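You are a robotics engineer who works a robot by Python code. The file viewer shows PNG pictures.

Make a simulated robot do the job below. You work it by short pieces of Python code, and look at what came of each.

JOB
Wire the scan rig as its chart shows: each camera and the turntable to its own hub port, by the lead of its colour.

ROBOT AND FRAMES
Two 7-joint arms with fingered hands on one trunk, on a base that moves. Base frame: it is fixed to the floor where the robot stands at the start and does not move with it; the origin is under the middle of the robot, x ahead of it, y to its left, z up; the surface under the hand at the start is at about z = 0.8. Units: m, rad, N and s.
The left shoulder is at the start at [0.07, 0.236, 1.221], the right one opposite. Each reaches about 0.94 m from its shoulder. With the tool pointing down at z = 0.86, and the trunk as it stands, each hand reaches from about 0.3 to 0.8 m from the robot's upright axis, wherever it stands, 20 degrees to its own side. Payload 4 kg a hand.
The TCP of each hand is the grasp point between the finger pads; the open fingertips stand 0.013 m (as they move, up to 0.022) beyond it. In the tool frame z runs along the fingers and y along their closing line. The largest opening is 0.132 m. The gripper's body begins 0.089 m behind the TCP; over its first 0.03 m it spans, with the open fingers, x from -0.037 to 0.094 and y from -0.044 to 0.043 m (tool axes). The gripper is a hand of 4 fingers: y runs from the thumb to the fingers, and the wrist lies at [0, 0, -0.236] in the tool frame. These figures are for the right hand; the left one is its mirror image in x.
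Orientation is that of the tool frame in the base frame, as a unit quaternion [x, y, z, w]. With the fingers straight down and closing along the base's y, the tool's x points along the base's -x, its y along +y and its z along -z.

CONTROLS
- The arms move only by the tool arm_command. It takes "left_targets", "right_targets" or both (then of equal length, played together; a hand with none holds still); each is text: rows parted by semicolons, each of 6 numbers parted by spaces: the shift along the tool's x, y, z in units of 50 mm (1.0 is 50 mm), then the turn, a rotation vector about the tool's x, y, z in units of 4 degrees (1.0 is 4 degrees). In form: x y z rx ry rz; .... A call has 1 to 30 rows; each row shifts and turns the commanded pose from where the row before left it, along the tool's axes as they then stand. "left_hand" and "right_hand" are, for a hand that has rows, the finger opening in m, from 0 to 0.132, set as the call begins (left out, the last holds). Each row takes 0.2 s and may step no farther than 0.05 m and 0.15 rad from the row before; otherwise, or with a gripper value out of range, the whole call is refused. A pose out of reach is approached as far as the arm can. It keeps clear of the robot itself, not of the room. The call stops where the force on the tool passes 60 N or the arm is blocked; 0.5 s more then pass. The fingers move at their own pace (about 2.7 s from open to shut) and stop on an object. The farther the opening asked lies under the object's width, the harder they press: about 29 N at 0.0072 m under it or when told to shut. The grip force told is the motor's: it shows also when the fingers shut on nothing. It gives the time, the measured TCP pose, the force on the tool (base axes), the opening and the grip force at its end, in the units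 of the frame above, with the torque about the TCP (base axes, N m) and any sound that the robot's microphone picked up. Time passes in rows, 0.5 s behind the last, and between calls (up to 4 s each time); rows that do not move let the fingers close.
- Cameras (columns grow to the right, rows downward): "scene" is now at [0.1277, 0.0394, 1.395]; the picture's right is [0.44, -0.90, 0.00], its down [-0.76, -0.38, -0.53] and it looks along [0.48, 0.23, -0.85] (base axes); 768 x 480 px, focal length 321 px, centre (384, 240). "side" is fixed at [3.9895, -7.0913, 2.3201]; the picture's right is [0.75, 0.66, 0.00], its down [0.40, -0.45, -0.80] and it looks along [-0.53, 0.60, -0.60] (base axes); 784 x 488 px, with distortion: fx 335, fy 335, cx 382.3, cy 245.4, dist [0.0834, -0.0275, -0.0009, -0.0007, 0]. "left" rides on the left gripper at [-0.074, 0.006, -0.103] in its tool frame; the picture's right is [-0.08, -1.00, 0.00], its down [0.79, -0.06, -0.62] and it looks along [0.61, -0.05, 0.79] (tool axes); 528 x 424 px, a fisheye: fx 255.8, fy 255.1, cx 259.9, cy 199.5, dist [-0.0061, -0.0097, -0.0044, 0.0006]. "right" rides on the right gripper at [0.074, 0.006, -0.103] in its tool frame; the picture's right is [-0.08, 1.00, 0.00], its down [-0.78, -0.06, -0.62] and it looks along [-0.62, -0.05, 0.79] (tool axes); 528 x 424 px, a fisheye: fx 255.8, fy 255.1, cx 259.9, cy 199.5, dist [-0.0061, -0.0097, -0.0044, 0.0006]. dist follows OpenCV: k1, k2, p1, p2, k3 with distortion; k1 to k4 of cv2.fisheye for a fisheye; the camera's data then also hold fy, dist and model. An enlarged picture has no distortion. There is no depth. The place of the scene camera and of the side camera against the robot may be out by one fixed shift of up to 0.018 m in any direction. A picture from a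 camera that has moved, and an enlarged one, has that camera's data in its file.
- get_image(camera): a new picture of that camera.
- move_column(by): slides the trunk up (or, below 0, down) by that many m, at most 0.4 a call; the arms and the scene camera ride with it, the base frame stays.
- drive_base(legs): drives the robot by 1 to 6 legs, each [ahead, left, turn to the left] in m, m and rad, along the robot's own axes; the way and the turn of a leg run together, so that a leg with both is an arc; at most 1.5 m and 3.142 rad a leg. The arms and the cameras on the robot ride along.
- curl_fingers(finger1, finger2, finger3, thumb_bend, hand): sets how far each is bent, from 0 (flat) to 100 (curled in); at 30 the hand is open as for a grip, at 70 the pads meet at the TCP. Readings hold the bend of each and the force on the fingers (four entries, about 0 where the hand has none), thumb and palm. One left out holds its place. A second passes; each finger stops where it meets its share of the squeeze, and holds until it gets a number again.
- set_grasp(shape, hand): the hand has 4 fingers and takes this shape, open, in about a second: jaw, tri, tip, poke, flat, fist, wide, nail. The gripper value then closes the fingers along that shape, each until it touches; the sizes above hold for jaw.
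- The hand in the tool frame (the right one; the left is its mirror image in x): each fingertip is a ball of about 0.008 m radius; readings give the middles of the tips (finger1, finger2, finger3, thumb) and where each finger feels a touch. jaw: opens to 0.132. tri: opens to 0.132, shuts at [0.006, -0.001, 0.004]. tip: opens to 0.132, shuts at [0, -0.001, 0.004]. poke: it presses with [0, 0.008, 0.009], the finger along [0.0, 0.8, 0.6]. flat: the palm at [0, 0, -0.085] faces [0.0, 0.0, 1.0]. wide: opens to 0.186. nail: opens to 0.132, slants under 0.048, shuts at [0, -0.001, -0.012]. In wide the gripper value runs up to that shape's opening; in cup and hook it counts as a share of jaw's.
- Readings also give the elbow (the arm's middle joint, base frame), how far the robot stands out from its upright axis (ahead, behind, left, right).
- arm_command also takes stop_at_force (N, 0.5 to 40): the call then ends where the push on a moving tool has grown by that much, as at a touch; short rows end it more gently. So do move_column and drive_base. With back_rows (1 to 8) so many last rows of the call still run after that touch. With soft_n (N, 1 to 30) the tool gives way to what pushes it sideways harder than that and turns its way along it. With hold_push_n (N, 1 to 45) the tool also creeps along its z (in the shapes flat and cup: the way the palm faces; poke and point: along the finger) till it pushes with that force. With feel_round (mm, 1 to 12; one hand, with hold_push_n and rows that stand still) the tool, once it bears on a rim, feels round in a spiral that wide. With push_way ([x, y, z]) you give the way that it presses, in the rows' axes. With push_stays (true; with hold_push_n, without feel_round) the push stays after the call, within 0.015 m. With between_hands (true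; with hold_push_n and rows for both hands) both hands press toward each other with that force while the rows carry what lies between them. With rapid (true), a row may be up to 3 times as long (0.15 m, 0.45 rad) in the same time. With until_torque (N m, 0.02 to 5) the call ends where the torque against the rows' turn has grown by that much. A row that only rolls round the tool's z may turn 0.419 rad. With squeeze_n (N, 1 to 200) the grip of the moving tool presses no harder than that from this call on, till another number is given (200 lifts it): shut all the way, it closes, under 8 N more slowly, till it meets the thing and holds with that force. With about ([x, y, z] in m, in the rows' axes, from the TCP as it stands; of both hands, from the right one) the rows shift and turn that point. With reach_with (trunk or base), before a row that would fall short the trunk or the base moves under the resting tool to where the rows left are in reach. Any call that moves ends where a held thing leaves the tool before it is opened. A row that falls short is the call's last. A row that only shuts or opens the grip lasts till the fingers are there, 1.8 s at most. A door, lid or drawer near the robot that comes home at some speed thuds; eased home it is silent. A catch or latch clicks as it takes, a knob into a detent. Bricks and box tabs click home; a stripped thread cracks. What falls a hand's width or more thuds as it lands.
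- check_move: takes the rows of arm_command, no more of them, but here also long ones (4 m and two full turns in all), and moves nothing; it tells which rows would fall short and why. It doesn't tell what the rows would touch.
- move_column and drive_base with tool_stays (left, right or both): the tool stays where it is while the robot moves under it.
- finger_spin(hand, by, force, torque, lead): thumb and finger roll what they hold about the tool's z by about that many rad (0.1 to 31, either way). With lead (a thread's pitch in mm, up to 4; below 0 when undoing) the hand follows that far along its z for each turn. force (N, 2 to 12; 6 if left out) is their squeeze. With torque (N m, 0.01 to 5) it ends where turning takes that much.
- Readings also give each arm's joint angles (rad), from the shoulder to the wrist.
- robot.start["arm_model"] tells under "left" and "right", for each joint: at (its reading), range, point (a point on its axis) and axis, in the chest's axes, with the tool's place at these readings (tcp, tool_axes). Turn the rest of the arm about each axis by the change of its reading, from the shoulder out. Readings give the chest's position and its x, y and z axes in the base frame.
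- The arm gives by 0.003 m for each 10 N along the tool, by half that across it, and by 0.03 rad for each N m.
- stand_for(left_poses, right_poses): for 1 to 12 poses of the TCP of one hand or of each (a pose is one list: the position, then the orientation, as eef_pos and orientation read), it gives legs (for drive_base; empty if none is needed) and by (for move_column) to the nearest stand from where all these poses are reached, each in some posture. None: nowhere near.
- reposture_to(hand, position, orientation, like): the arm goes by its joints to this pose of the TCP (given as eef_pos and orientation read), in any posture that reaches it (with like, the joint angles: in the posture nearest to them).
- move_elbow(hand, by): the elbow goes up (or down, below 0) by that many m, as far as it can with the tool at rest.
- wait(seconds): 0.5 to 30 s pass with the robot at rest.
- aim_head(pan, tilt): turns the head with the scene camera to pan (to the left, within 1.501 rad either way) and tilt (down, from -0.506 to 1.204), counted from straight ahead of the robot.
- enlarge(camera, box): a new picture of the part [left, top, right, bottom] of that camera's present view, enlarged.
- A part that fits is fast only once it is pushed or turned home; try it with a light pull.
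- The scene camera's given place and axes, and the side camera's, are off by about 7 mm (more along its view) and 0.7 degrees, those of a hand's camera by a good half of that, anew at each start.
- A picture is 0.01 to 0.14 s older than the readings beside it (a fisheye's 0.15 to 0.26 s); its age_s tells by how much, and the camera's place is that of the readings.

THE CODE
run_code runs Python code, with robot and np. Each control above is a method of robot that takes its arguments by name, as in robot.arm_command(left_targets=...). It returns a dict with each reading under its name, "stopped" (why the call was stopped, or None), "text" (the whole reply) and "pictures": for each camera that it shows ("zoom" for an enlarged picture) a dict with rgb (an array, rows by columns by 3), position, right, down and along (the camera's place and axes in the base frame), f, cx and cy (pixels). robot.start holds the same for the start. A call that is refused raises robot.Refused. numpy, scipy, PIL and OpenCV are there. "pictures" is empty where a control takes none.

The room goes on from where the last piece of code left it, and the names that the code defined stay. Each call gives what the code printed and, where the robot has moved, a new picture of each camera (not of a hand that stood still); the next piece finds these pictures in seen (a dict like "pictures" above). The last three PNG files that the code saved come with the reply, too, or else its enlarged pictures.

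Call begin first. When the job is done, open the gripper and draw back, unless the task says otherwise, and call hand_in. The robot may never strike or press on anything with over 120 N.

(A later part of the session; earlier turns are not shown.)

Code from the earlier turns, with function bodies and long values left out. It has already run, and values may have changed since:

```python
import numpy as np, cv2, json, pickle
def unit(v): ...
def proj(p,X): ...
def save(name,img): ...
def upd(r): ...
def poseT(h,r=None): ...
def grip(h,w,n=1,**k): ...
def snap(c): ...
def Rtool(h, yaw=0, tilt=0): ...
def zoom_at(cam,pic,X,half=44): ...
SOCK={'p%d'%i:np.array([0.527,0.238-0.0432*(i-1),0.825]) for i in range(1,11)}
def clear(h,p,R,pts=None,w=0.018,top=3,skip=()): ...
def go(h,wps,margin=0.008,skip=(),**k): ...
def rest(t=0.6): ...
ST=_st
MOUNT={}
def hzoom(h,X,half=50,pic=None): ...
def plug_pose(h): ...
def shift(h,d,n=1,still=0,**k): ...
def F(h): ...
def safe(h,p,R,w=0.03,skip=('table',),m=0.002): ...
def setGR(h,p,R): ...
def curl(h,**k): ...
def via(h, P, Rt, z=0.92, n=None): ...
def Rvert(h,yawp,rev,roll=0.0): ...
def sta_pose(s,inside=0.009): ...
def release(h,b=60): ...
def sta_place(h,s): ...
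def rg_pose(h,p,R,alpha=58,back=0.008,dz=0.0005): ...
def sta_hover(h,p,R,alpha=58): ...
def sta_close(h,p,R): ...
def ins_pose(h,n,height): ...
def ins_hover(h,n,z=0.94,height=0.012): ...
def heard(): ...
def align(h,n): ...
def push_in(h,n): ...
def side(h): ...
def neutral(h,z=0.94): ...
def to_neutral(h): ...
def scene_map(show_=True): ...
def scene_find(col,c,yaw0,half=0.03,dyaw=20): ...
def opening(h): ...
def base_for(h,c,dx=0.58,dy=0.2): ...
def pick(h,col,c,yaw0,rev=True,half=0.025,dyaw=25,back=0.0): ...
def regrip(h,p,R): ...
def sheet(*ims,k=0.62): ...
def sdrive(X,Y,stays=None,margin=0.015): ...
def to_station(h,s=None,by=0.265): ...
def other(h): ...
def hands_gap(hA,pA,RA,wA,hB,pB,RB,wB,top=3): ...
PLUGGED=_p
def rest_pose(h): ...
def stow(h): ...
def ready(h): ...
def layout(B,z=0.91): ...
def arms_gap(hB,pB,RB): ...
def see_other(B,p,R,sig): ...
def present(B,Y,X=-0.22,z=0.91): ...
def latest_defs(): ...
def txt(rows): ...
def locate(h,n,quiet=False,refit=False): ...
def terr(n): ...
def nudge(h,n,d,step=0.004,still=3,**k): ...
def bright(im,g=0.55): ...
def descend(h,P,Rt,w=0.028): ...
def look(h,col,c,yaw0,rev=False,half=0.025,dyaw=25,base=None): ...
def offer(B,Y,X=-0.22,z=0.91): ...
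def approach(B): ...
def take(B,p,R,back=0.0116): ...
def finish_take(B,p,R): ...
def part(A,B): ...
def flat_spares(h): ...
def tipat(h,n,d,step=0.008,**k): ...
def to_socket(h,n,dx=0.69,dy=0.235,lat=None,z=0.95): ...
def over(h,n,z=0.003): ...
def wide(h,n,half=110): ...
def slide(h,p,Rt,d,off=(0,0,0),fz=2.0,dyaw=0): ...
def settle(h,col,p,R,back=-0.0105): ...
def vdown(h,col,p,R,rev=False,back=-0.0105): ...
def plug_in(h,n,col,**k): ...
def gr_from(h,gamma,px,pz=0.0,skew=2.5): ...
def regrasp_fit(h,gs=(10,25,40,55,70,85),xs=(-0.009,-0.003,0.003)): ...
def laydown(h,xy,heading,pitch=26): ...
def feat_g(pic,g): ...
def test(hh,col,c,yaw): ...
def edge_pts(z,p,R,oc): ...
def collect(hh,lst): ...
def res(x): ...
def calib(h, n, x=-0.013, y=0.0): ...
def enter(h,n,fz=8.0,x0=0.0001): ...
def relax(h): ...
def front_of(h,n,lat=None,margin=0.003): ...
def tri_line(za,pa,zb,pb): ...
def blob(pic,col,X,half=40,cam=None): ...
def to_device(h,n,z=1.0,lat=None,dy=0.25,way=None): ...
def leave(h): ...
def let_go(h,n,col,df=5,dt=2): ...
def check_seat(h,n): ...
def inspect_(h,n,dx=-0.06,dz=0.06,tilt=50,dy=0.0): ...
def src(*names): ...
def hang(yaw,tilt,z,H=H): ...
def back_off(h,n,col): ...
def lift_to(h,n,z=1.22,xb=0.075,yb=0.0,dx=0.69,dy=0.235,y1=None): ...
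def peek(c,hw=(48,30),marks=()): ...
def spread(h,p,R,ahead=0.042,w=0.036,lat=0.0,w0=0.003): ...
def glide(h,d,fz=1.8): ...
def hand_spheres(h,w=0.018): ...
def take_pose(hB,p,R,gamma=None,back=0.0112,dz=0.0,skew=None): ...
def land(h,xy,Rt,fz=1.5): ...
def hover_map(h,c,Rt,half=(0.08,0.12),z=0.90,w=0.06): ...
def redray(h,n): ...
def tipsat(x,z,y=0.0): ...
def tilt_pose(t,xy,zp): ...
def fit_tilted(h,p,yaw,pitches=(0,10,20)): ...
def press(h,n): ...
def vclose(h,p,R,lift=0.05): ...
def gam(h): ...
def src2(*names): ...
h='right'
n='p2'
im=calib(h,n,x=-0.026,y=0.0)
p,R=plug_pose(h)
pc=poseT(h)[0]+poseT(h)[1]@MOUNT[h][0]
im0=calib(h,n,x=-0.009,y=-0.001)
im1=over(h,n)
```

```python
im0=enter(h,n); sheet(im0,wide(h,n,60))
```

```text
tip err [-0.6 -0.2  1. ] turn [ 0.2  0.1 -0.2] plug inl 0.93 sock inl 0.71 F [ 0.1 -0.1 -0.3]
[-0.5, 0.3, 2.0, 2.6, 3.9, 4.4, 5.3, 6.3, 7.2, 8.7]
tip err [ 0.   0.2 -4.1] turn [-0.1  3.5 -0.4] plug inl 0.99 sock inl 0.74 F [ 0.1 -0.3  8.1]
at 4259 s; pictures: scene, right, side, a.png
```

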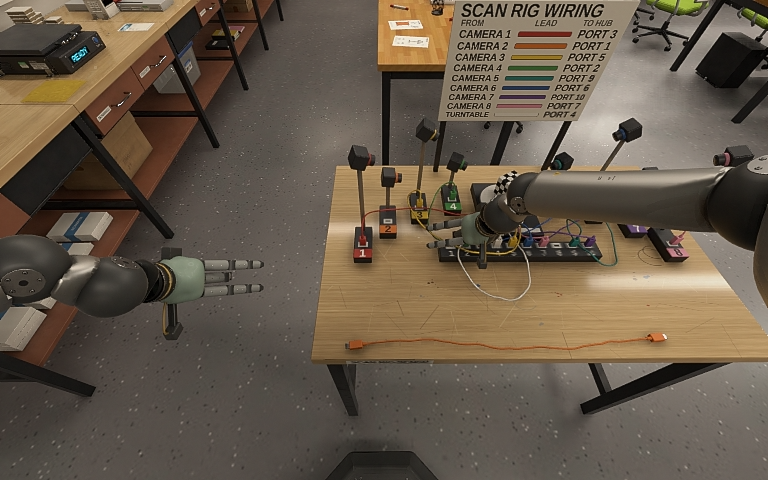

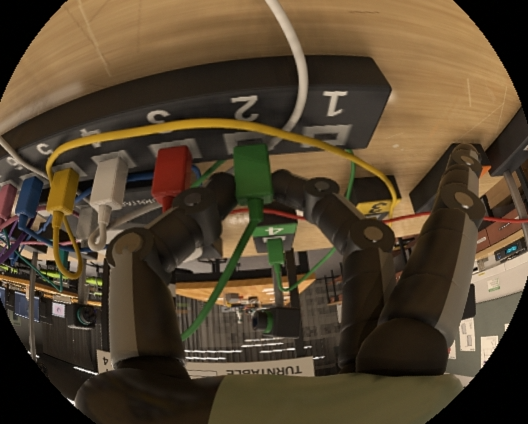

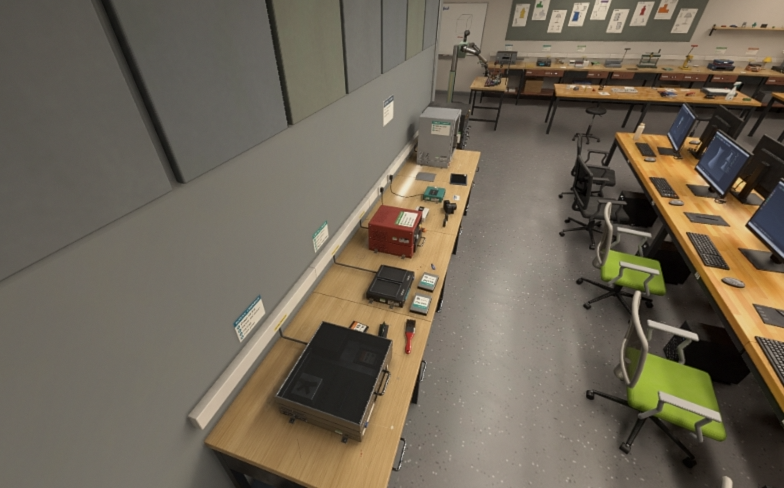

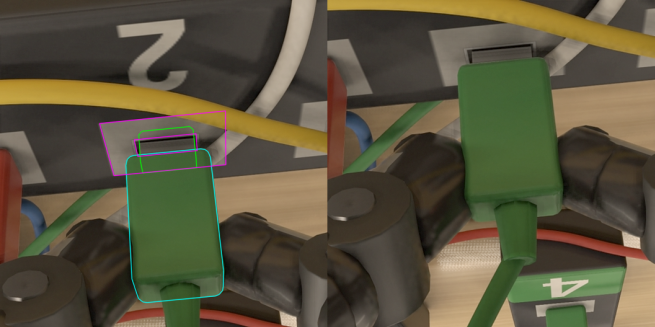

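```python
log=[]
for i in range(14):
    shift(h,[0,0,0.001],1,2); log.append(round(float(F(h)[2]),1))
    if F(h)[2]<-7: break
print(log); rest(0.5); im0=locate(h,n,refit=True); print(ST['r'][h+'_finger forces']); sheet(im0,wide(h,n,60))
```

```text
[6.8, 4.9, 2.7, 0.7, -1.6, -2.4, -4.0, 0.2, 1.6, -0.2, 0.0, -0.4, -0.8, 0.0]
tip err [-0.1 -0.1  4.5] turn [-0.3  1.1 -0.6] plug inl 1.00 sock inl 0.78 F [ 0.1 -0.1 -0.2]
[0.0, 23.2, 0.1, 0.0, 23.2, 0.0]
at 4270 s; pictures: scene, right, side, a.png
```

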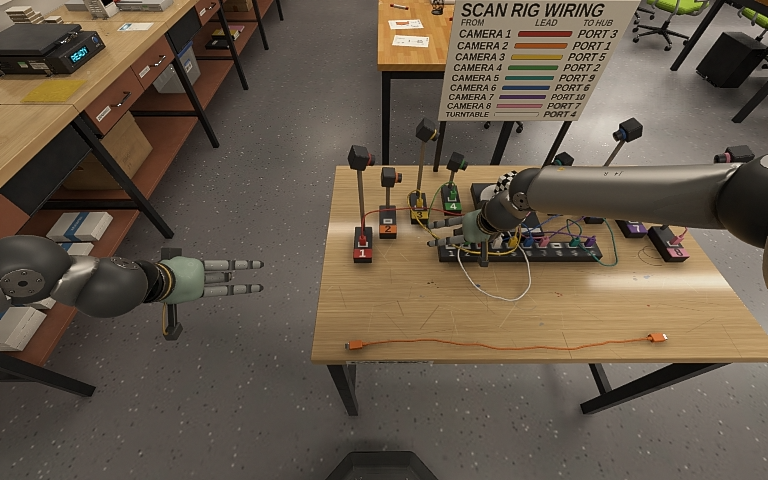

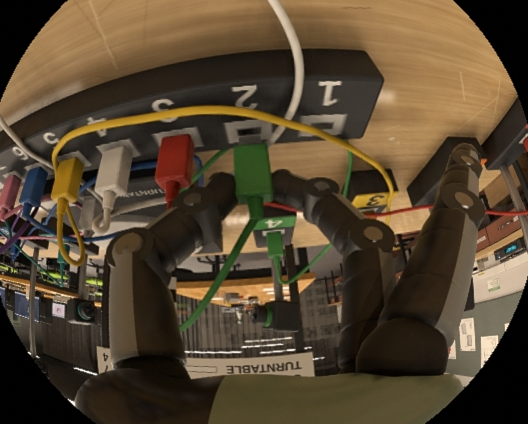

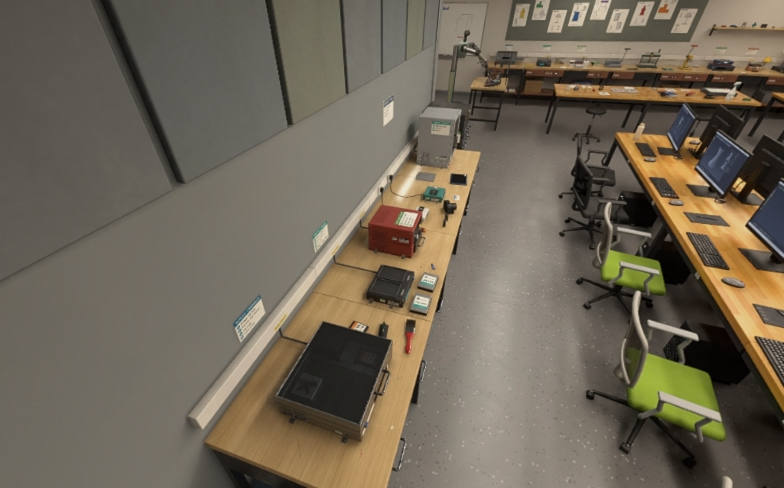

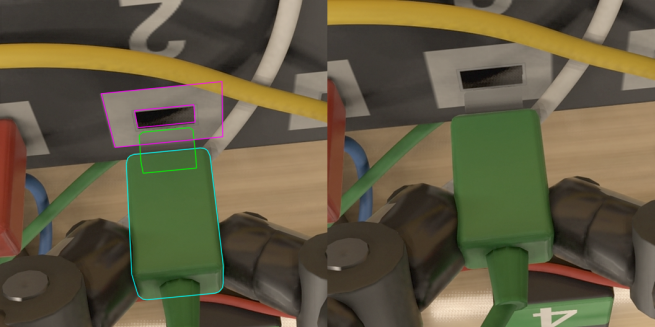

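```python
nudge(h,n,[0.000,0.001,0.0013],stop_at_force=3); rest(0.3); locate(h,n)
nudge(h,n,[0.003,0.010,0.0013],step=0.003,stop_at_force=3); nudge(h,n,[0.011,0.019,0.0013],step=0.003,stop_at_force=3); rest(0.5); print(F(h).round(1)); im0=wide(h,n,80)
nudge(h,n,[0.003,0.010,0.0015],step=0.004,stop_at_force=3); nudge(h,n,[-0.007,0.0,0.002],step=0.004,stop_at_force=3); rest(0.5); im1=locate(h,n); sheet(im0,im1,wide(h,n,80),k=0.8)
```

```text
Traceback (most recent call last):
  File "code317", line 1, in <module>
    nudge(h,n,[0.000,0.001,0.0013],stop_at_force=3); rest(0.3); locate(h,n)
                                                     ~~~~^^^^^
  File "code31", line 5, in rest
    def rest(t=0.6): return upd(robot.wait(seconds=t))
                                ~~~~~~~~~~^^^^^^^^^^^
Refused: 0.3 is not a number from 0.5 to 30
at 4271 s; pictures: scene, right, side
```

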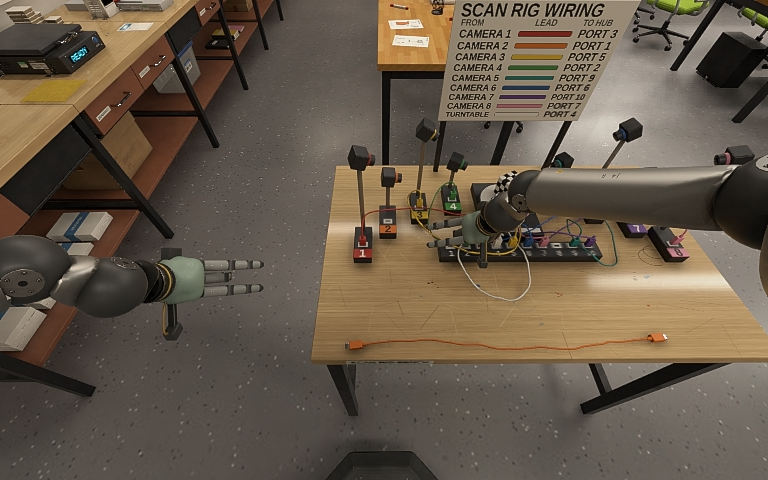

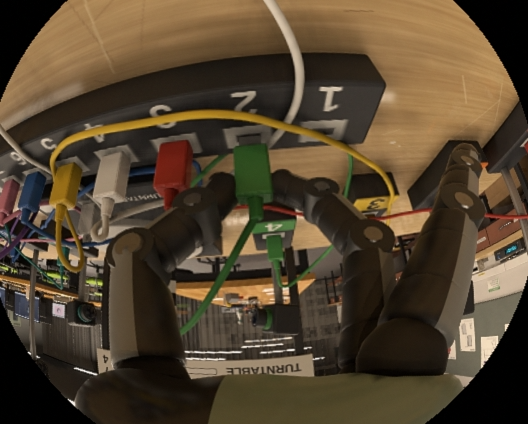

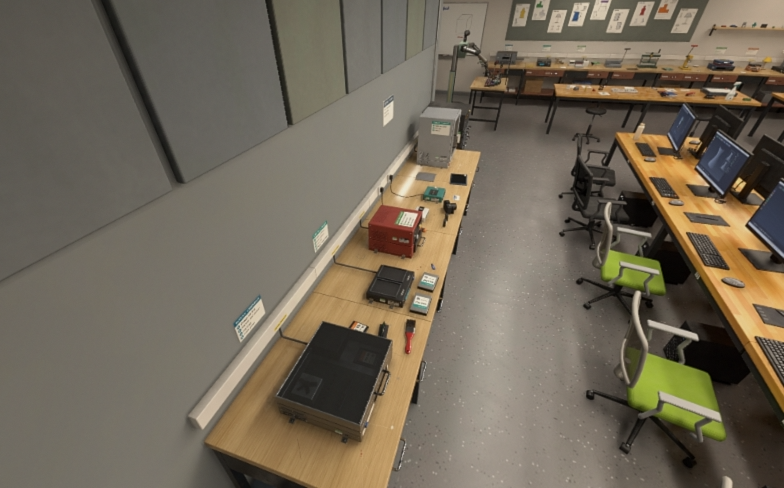

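```python
rest(0.5); locate(h,n)
nudge(h,n,[0.003,0.010,0.0013],step=0.003,stop_at_force=3); nudge(h,n,[0.011,0.019,0.0013],step=0.003,stop_at_force=3); rest(0.5); print(F(h).round(1)); im0=wide(h,n,80)
nudge(h,n,[0.003,0.010,0.0015],step=0.004,stop_at_force=3); nudge(h,n,[-0.007,0.0,0.002],step=0.004,stop_at_force=3); rest(0.5); im1=locate(h,n); sheet(im0,im1,wide(h,n,80),k=0.8)
```

```text
tip err [-0.1  0.3  0.3] turn [ 0.2  0.2 -0.2] plug inl 0.99 sock inl 0.79 F [ 0.4 -0.1  0.3]
  > stopped in row 5 (right hand): the force on the tool changed by as much as was asked
[0.1 0.4 2.6]
  > stopped in row 4 (right hand): the force on the tool changed by as much as was asked
tip err [-4.7  2.3  1.9] turn [ 0.2  0.1 -0.2] plug inl 0.92 sock inl 0.67 F [ 0.  -0.1 -0.2]
at 4278 s; pictures: scene, right, side, a.png
```

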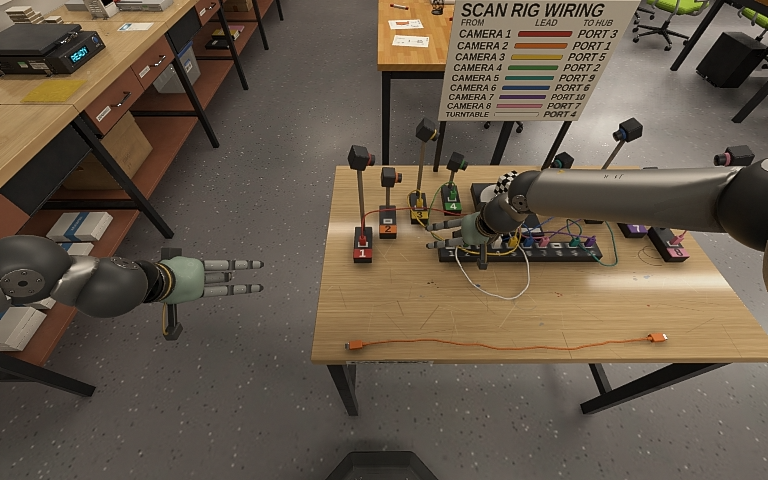

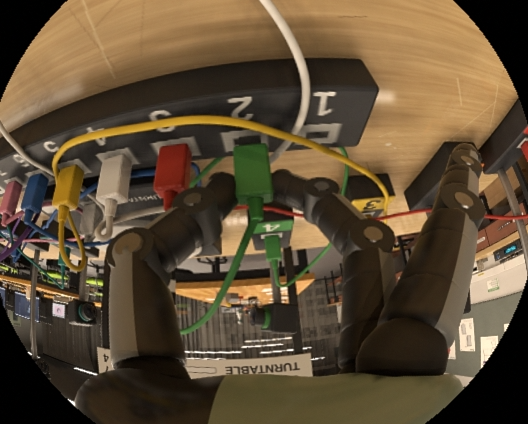

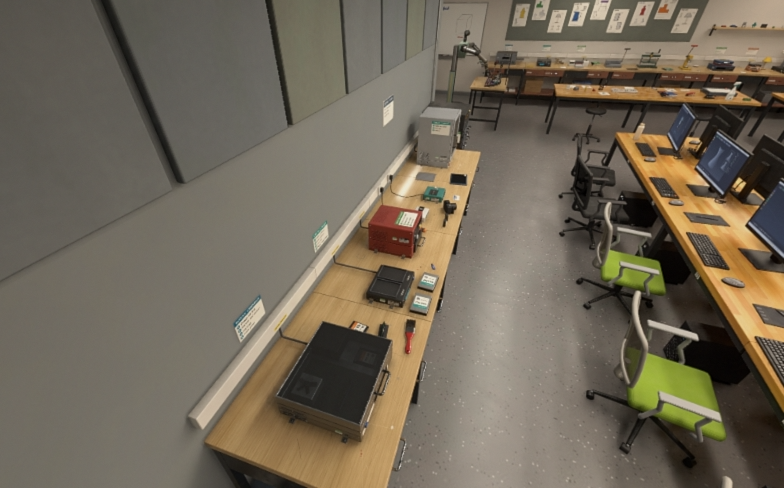

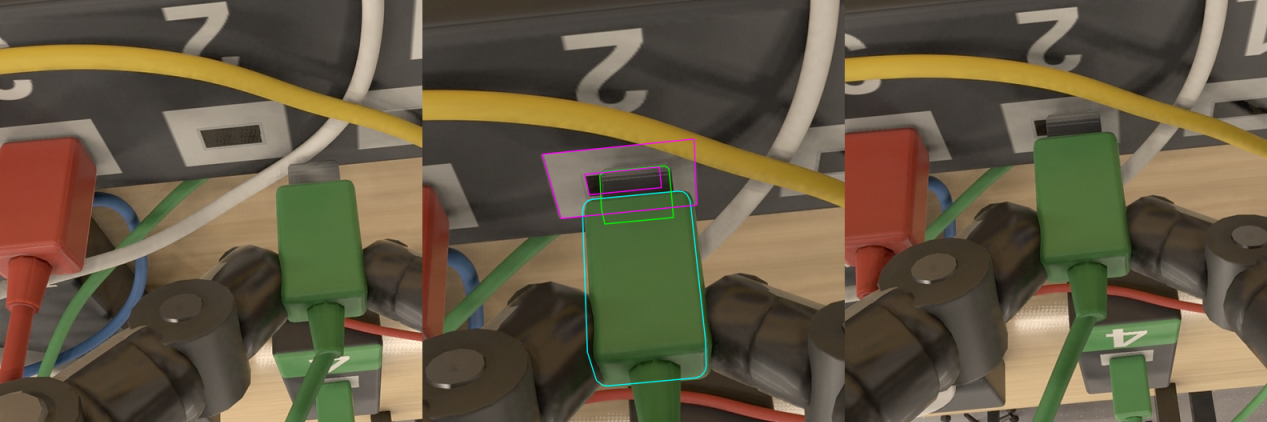

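```python
nudge(h,n,[0,0,0.003],stop_at_force=3); rest(0.5); im0=locate(h,n); w0=wide(h,n,60)
im1=enter(h,n); sheet(w0,im1,wide(h,n,60),k=0.8)
```

```text
tip err [-0.  -0.   3.6] turn [ 0.2  0.2 -0.2] plug inl 0.94 sock inl 0.76 F [-0.3 -0.1 -0. ]
tip err [0.3 0.2 1.1] turn [ 0.2  0.2 -0.2] plug inl 0.93 sock inl 0.73 F [ 0.   0.3 -0.3]
[-0.2, 1.1, 1.1, 2.3, 3.3, 4.2, 5.2, 5.7, 7.1, 7.8]
tip err [-0.1  0.2 -3.8] turn [-0.9  2.2 -0.6] plug inl 1.00 sock inl 0.67 F [ 0.1 -0.6  8. ]
at 4289 s; pictures: scene, right, side, a.png
```

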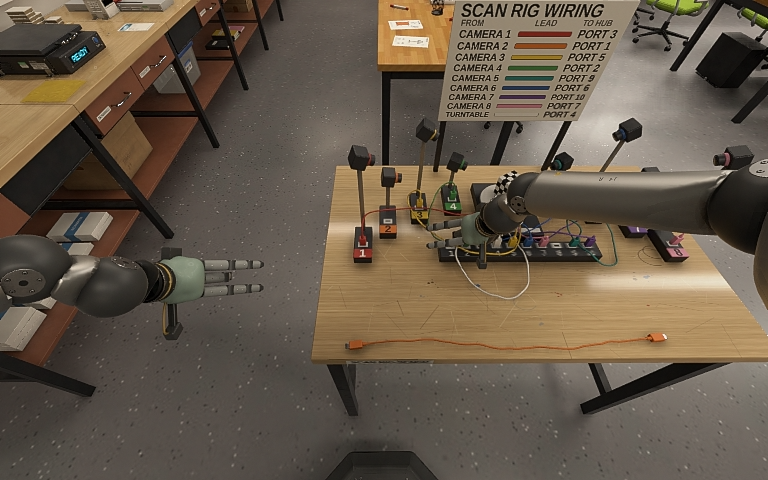

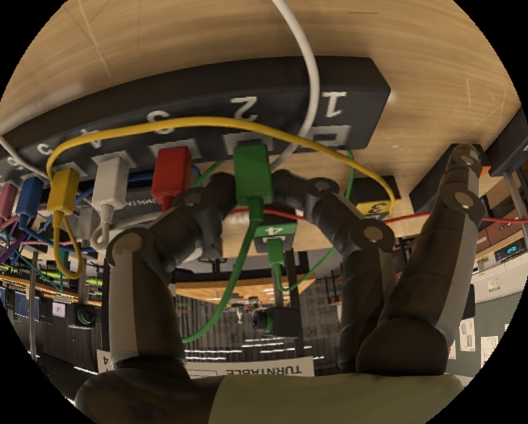

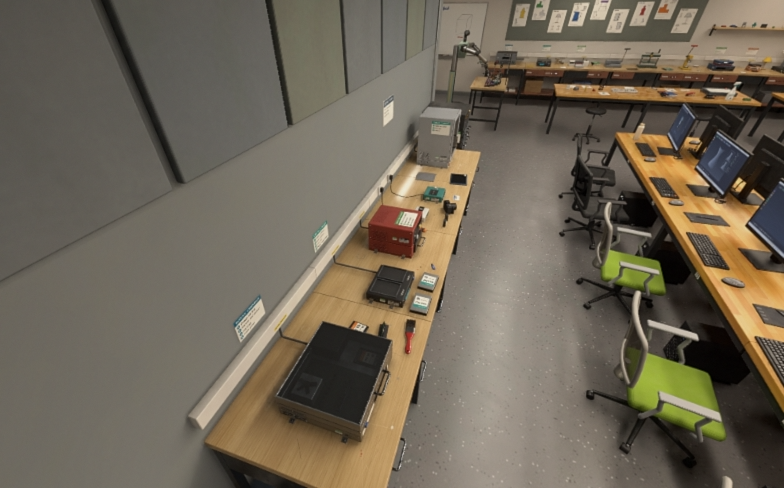

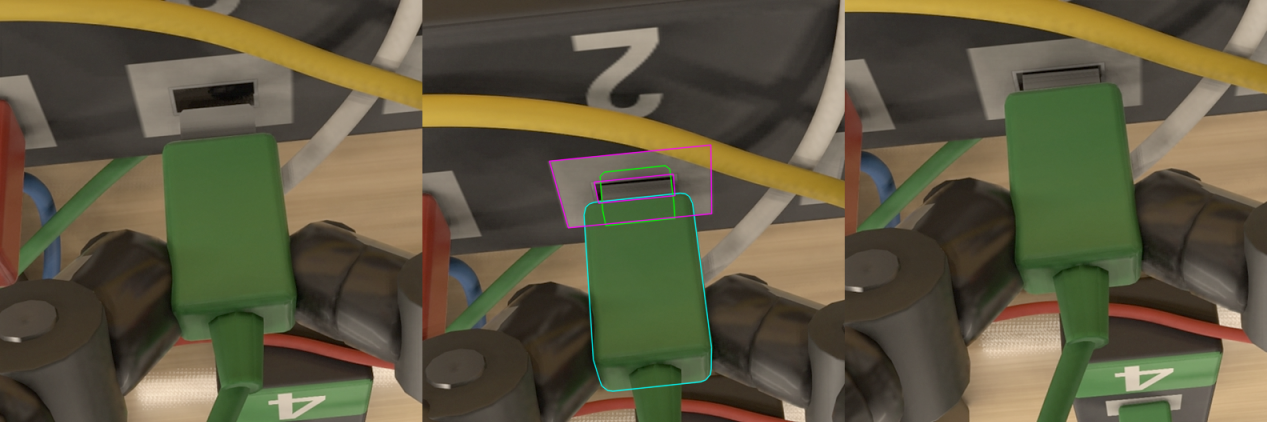

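```python
im1=press(h,n); im2=let_go(h,n,'green',dt=1.5); sheet(im1,bright(im2,0.7),k=0.9)
```

```text
> heard: snap
[9.0, 10.0, 11.1, 8.4, 'snap', 8.8, 9.6, 11.3, 13.2, 15.4] F [-1.4 -2.5 15.4]
tip err [-0.6  0.3 -8.5] turn [-0.1  4.5 -0.6] plug inl 1.00 sock inl 0.61 F [-2.1 -2.5 15.1]
relaxed [-0.2 -0.9  0.7]
released ff [0.0, 0.0, 0.0, 0.0, 1.4, 0.0] open 0.0245 F [-0.   0.4  0.8]
[-0.5  0.   0.7] [ 0.   0.1 -0.1]
seated p2 gap mm 0.40 inl 0.98 0.61
at 4308 s; pictures: scene, right, side, a.png
```

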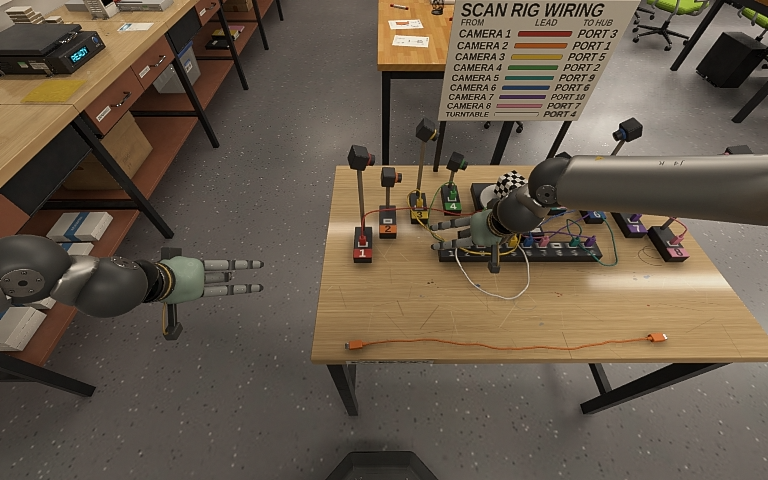

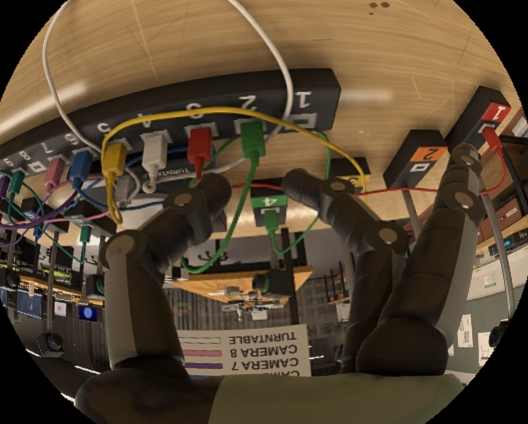

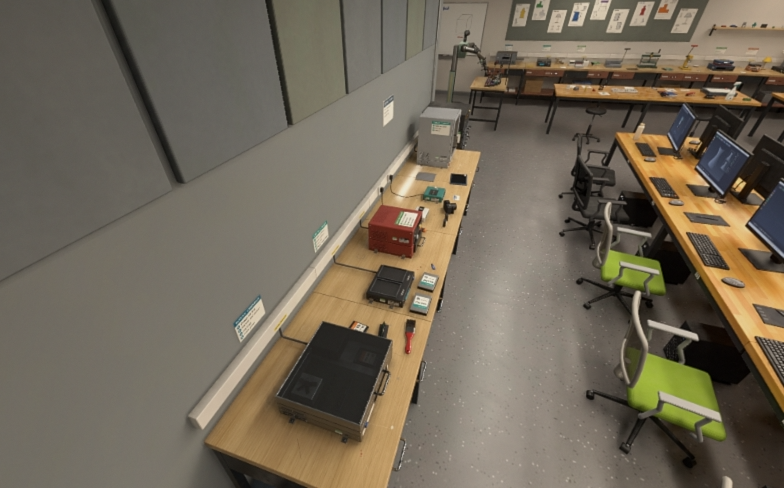

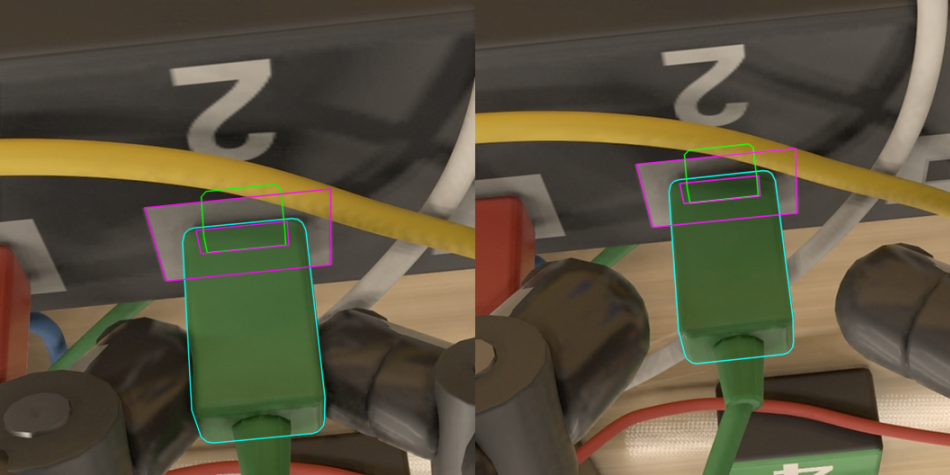

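```python
shift(h,[-0.06,0,0.04],6,1,stop_at_force=2); leave(h); stow(h); rest(1.0)
im0=peek(np.r_[0.56,0.25,0.85],(66,44)); save('a',im0); print(PLUGGED)
```

```text
{'tt': 'white', 'c3': 'yellow', 'c6': 'blue', 'p5': 'yellow', 'p4': 'white', 'p6': 'blue', 'c8': 'pink', 'p7': 'pink', 'c5': 'teal', 'p9': 'teal', 'c7': 'purple', 'p10': 'purple', 'c1': 'red', 'p3': 'red', 'c4': 'green', 'p2': 'green'}
at 4320 s; pictures: scene, right, side, a.png
```

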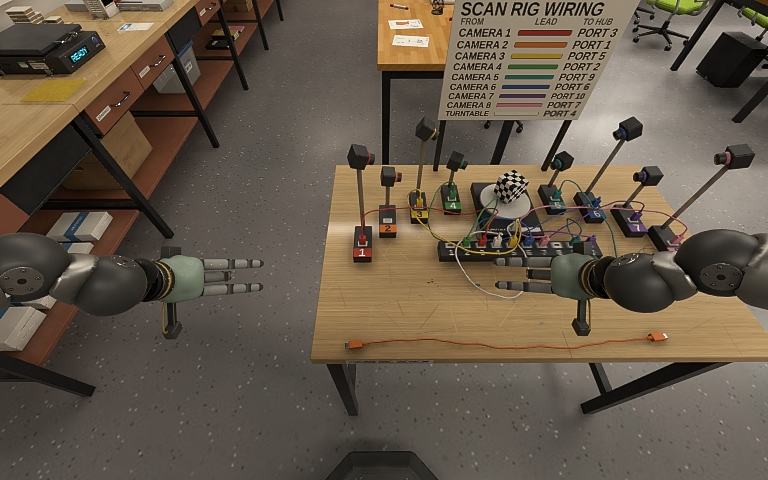

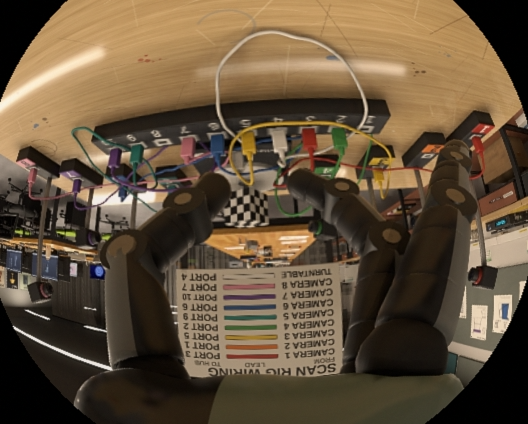

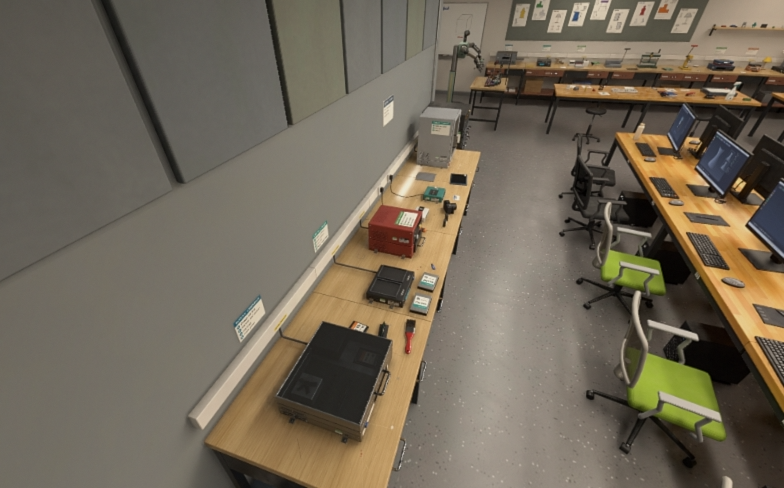

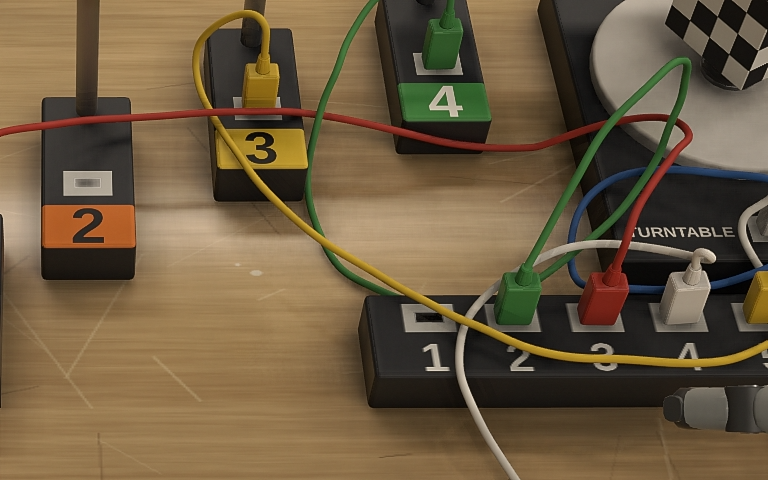

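```python
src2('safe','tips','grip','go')
h='right'; Rt=Rtool(h,0,8)
grip(h,0.002,8,squeeze_n=5); print(opening(h),ST['r'][h+'_fingertips'],ST['r'][h+'_bend'])
T=np.array(ST['r'][h+'_fingertips'])[[1,3]].mean(0)
def tp(x,y,z): return np.r_[x,y,z]-Rt@T
for q in[(0.585,0.25,0.822),(0.55,0.272,0.822),(0.49,0.277,0.822)]:
    try: print(q,safe(h,tp(*q),Rt,0.002))
    except Exception as e: print(q,'unsafe',e)
```

```text
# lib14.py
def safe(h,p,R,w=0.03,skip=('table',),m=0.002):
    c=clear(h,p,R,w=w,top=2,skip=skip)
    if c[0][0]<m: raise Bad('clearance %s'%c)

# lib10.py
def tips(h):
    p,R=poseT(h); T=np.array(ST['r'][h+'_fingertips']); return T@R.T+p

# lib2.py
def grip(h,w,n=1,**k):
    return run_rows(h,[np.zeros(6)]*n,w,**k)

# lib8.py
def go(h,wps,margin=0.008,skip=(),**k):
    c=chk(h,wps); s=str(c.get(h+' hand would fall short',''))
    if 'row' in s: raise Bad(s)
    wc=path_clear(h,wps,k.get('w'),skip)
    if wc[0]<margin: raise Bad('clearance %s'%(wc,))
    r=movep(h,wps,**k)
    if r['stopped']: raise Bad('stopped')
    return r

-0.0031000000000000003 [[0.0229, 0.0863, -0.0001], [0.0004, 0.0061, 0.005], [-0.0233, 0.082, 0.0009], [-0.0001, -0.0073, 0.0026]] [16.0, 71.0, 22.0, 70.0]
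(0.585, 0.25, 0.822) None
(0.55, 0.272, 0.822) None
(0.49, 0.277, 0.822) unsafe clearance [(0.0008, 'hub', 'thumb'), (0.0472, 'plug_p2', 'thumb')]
at 4323 s; pictures: scene, right, side
```

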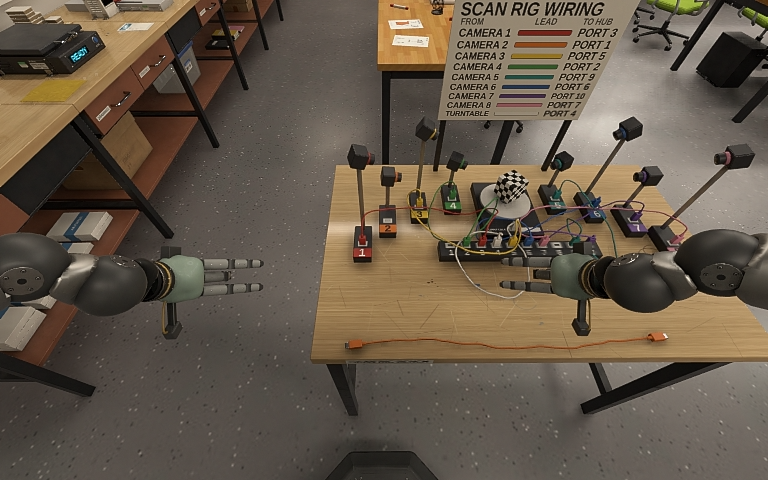

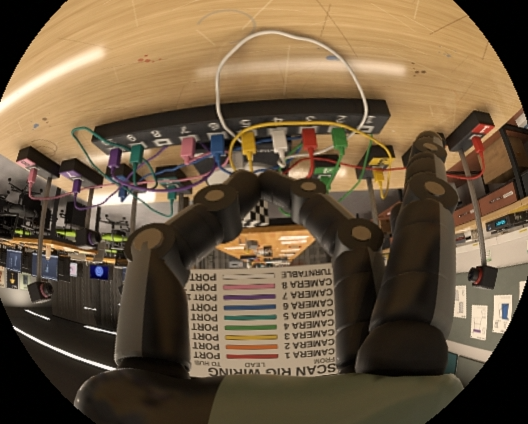

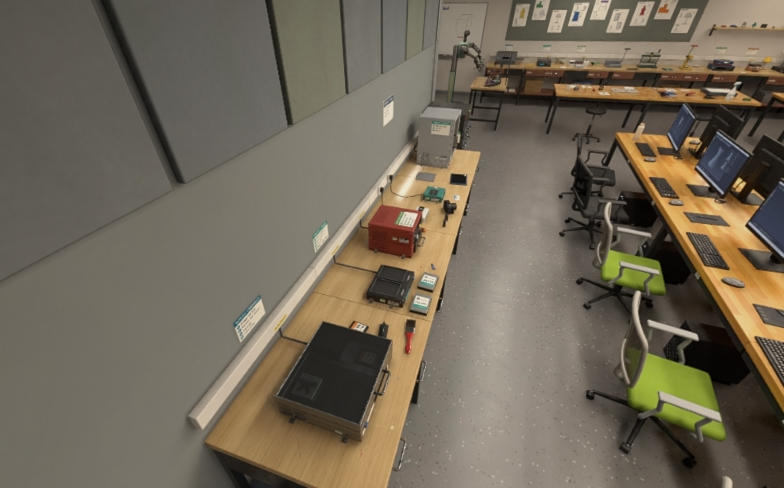

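```python
flat_spares(h); print(ST['r'][h+'_fingertips'],ST['r'][h+'_bend'],ST['r'][h+'_finger forces'])
T=np.array(ST['r'][h+'_fingertips'])[[1,3]].mean(0)
for q in[(0.585,0.252,0.826),(0.56,0.275,0.826),(0.53,0.281,0.826),(0.485,0.283,0.826)]:
    print(q,clear(h,tp(*q),Rt,w=0.002,top=3,skip=('table',)))
go(h,via(h,tp(0.585,0.252,0.885),Rt,0.96),margin=0.005); rest(0.6)
save('a',bright(hzoom(h,np.r_[0.56,0.255,0.835],110)['rgb'],0.7))
```

```text
[[0.0232, 0.0853, 0.0014], [0.0004, 0.0061, 0.005], [-0.0223, 0.0859, 0.0013], [-0.0001, -0.0073, 0.0026]] [18.0, 71.0, 18.0, 70.0] [0.0, 0.1, 0.0, 0.1, 0.0, 0.0]
(0.585, 0.252, 0.826) [(0.0083, 'stand2', 'spare'), (0.0291, 'stand3', 'spare'), (0.0358, 'hub', 'thumb')]
(0.56, 0.275, 0.826) [(0.0049, 'stand2', 'spare'), (0.0133, 'hub', 'thumb'), (0.0422, 'plug_p2', 'thumb')]
(0.53, 0.281, 0.826) [(0.0063, 'hub', 'thumb'), (0.0135, 'stand2', 'spare'), (0.0419, 'plug_p2', 'thumb')]
(0.485, 0.283, 0.826) [(0.0082, 'hub', 'thumb'), (0.0451, 'stand1', 'spare'), (0.0555, 'stand2', 'spare')]
at 4335 s; pictures: scene, right, side, a.png
```

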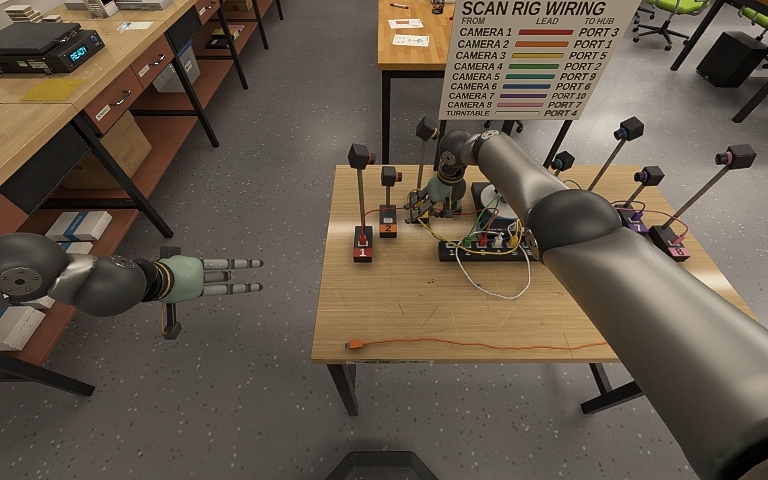

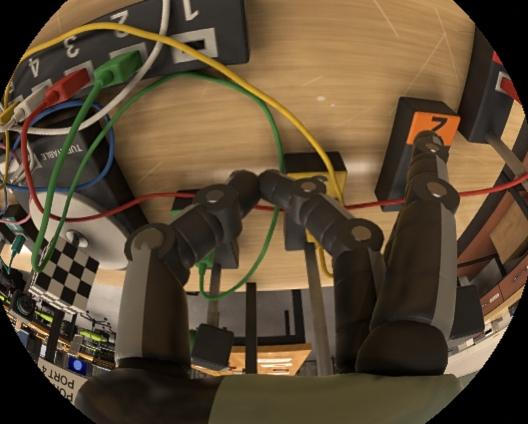

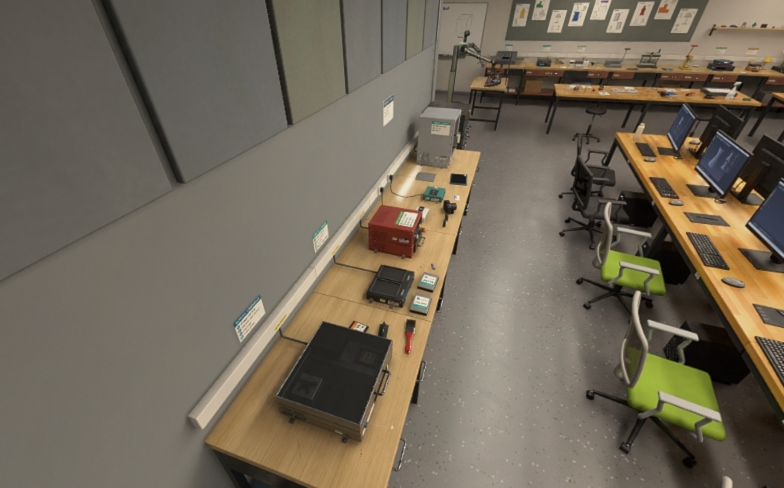

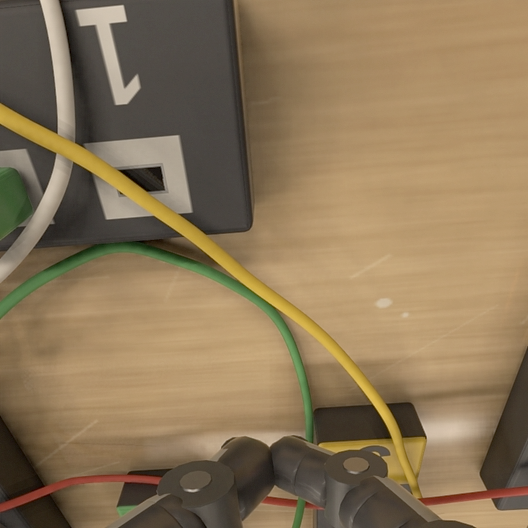

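```python
for i in range(4):
    if max(ST['r'][h+'_bend'][0],ST['r'][h+'_bend'][2])<=4: break
    curl(h,finger1=0,finger3=0); print(ST['r'][h+'_bend'])
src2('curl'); print(ST['r'][h+'_fingertips'],ST['r'][h+'_shape'])
```

```text
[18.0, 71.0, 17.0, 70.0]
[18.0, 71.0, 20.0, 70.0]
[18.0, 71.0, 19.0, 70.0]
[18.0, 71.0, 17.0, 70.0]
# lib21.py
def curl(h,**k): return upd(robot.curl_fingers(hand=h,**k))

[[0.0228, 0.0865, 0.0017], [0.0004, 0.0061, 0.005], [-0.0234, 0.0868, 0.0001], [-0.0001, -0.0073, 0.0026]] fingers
at 4340 s; pictures: scene, side
```

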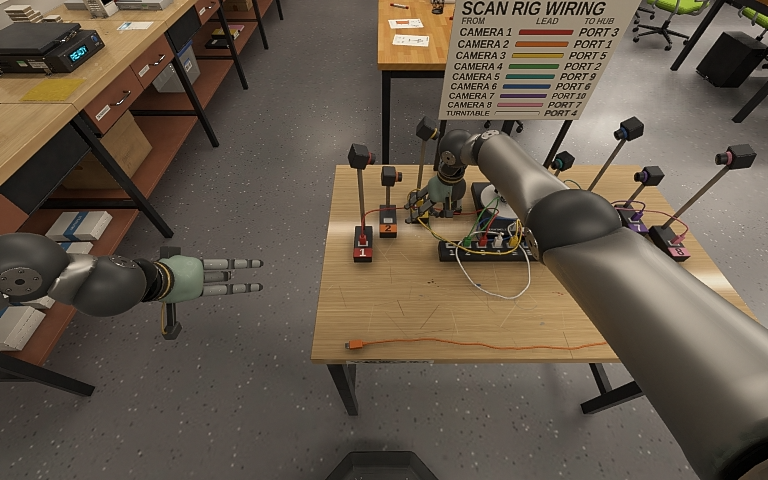

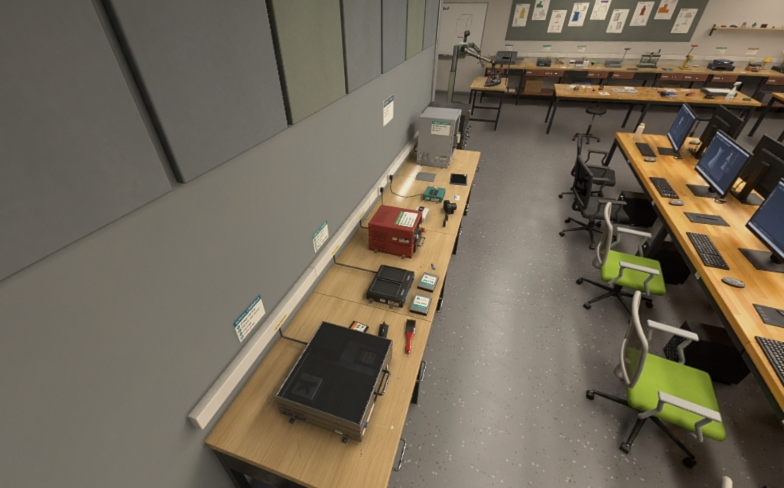

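```python
upd(robot.set_grasp(shape='tip',hand=h)); print(ST['r'][h+'_bend'])
grip(h,0.004,12,squeeze_n=14); print(ST['r'][h+'_bend'],opening(h))
flat_spares(h); print(ST['r'][h+'_bend'],ST['r'][h+'_fingertips'],ST['r'][h+'_finger forces'])
```

```text
[2.0, 32.0, 0.0, 32.0]
[4.0, 69.0, 2.0, 69.0] 0.004900000000000002
[4.0, 69.0, 2.0, 69.0] [[0.0226, 0.0976, -0.0087], [-0.0002, 0.0092, 0.0053], [-0.0224, 0.1018, -0.0115], [0.0006, -0.0122, 0.0033]] [0.1, 0.0, 0.0, 0.0, 0.0, 0.1]
at 4349 s; pictures: scene, right, side
```

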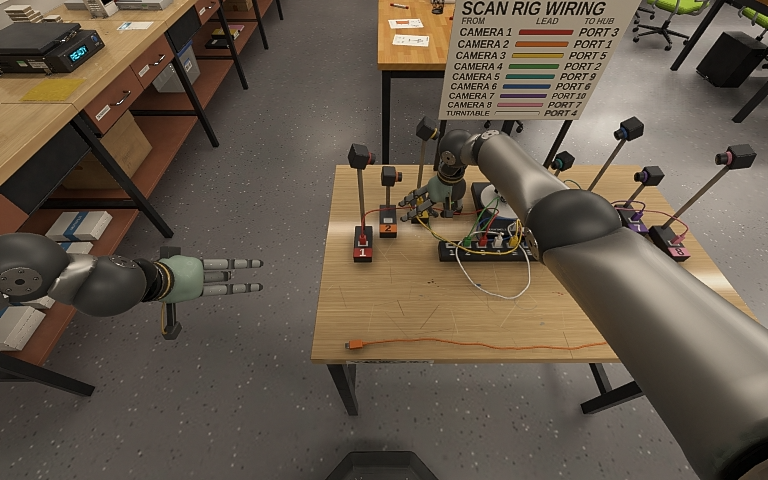

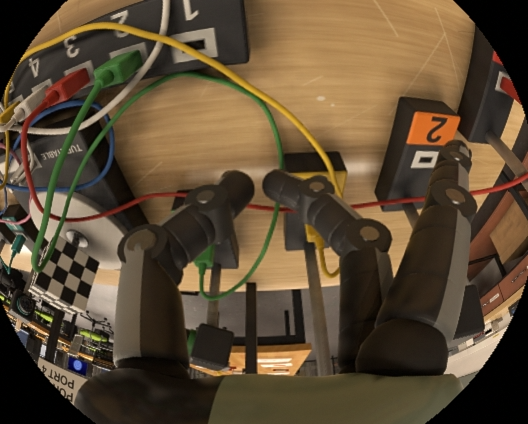

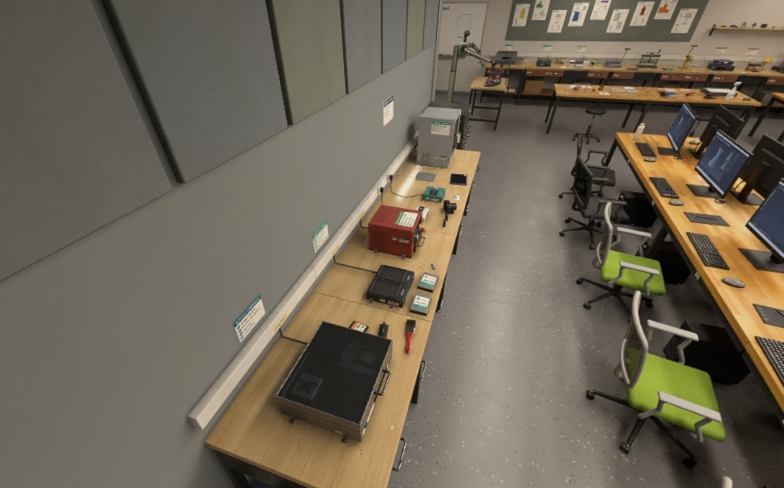

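```python
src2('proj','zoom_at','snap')
zh=hzoom(h,np.r_[0.555,0.255,0.835],110); sc=snap('scene'); zs=zoom_at('scene',sc,np.r_[0.56,0.25,0.84],(40,26))
def ymask(z):
    hsv=cv2.cvtColor(z['rgb'],cv2.COLOR_RGB2HSV); return ((hsv[...,0]>19)&(hsv[...,0]<32)&(hsv[...,1]>165)&(hsv[...,2]>80)).astype(np.uint8)
mh,ms=ymask(zh),ymask(zs); dh=cv2.distanceTransform(1-mh,cv2.DIST_L2,3); ds=cv2.distanceTransform(1-ms,cv2.DIST_L2,3)
for Y in np.arange(0.17,0.305,0.015):
    G=np.array([[x,Y,z] for x in np.arange(0.48,0.63,0.001) for z in np.arange(0.80,0.88,0.001)])
    a=proj(zh,G); b=proj(zs,G)
    ok=(a[:,0]>0)&(a[:,0]<mh.shape[1]-1)&(a[:,1]>0)&(a[:,1]<mh.shape[0]-1)&(b[:,0]>0)&(b[:,0]<ms.shape[1]-1)&(b[:,1]>0)&(b[:,1]<ms.shape[0]-1)
    G,a,b=G[ok],a[ok].astype(int),b[ok].astype(int); e=dh[a[:,1],a[:,0]]+ds[b[:,1],b[:,0]]
    if len(e) and e.min()<3: print(G[e<=e.min()+0.5].mean(0).round(4))
print('p1',SOCK['p1'].round(4)); save('a',zs['rgb'])
```

```text
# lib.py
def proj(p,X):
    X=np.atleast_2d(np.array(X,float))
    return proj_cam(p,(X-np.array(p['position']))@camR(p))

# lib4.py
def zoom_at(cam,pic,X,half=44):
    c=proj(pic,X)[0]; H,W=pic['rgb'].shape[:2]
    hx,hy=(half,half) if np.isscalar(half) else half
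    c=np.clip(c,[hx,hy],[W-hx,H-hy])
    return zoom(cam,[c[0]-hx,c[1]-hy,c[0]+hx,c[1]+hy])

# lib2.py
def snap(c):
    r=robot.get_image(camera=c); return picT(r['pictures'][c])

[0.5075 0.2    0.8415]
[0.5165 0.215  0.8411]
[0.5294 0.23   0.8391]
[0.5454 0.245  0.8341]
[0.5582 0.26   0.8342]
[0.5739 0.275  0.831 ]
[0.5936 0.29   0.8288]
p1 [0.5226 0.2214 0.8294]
at 4349 s; pictures: a.png
```

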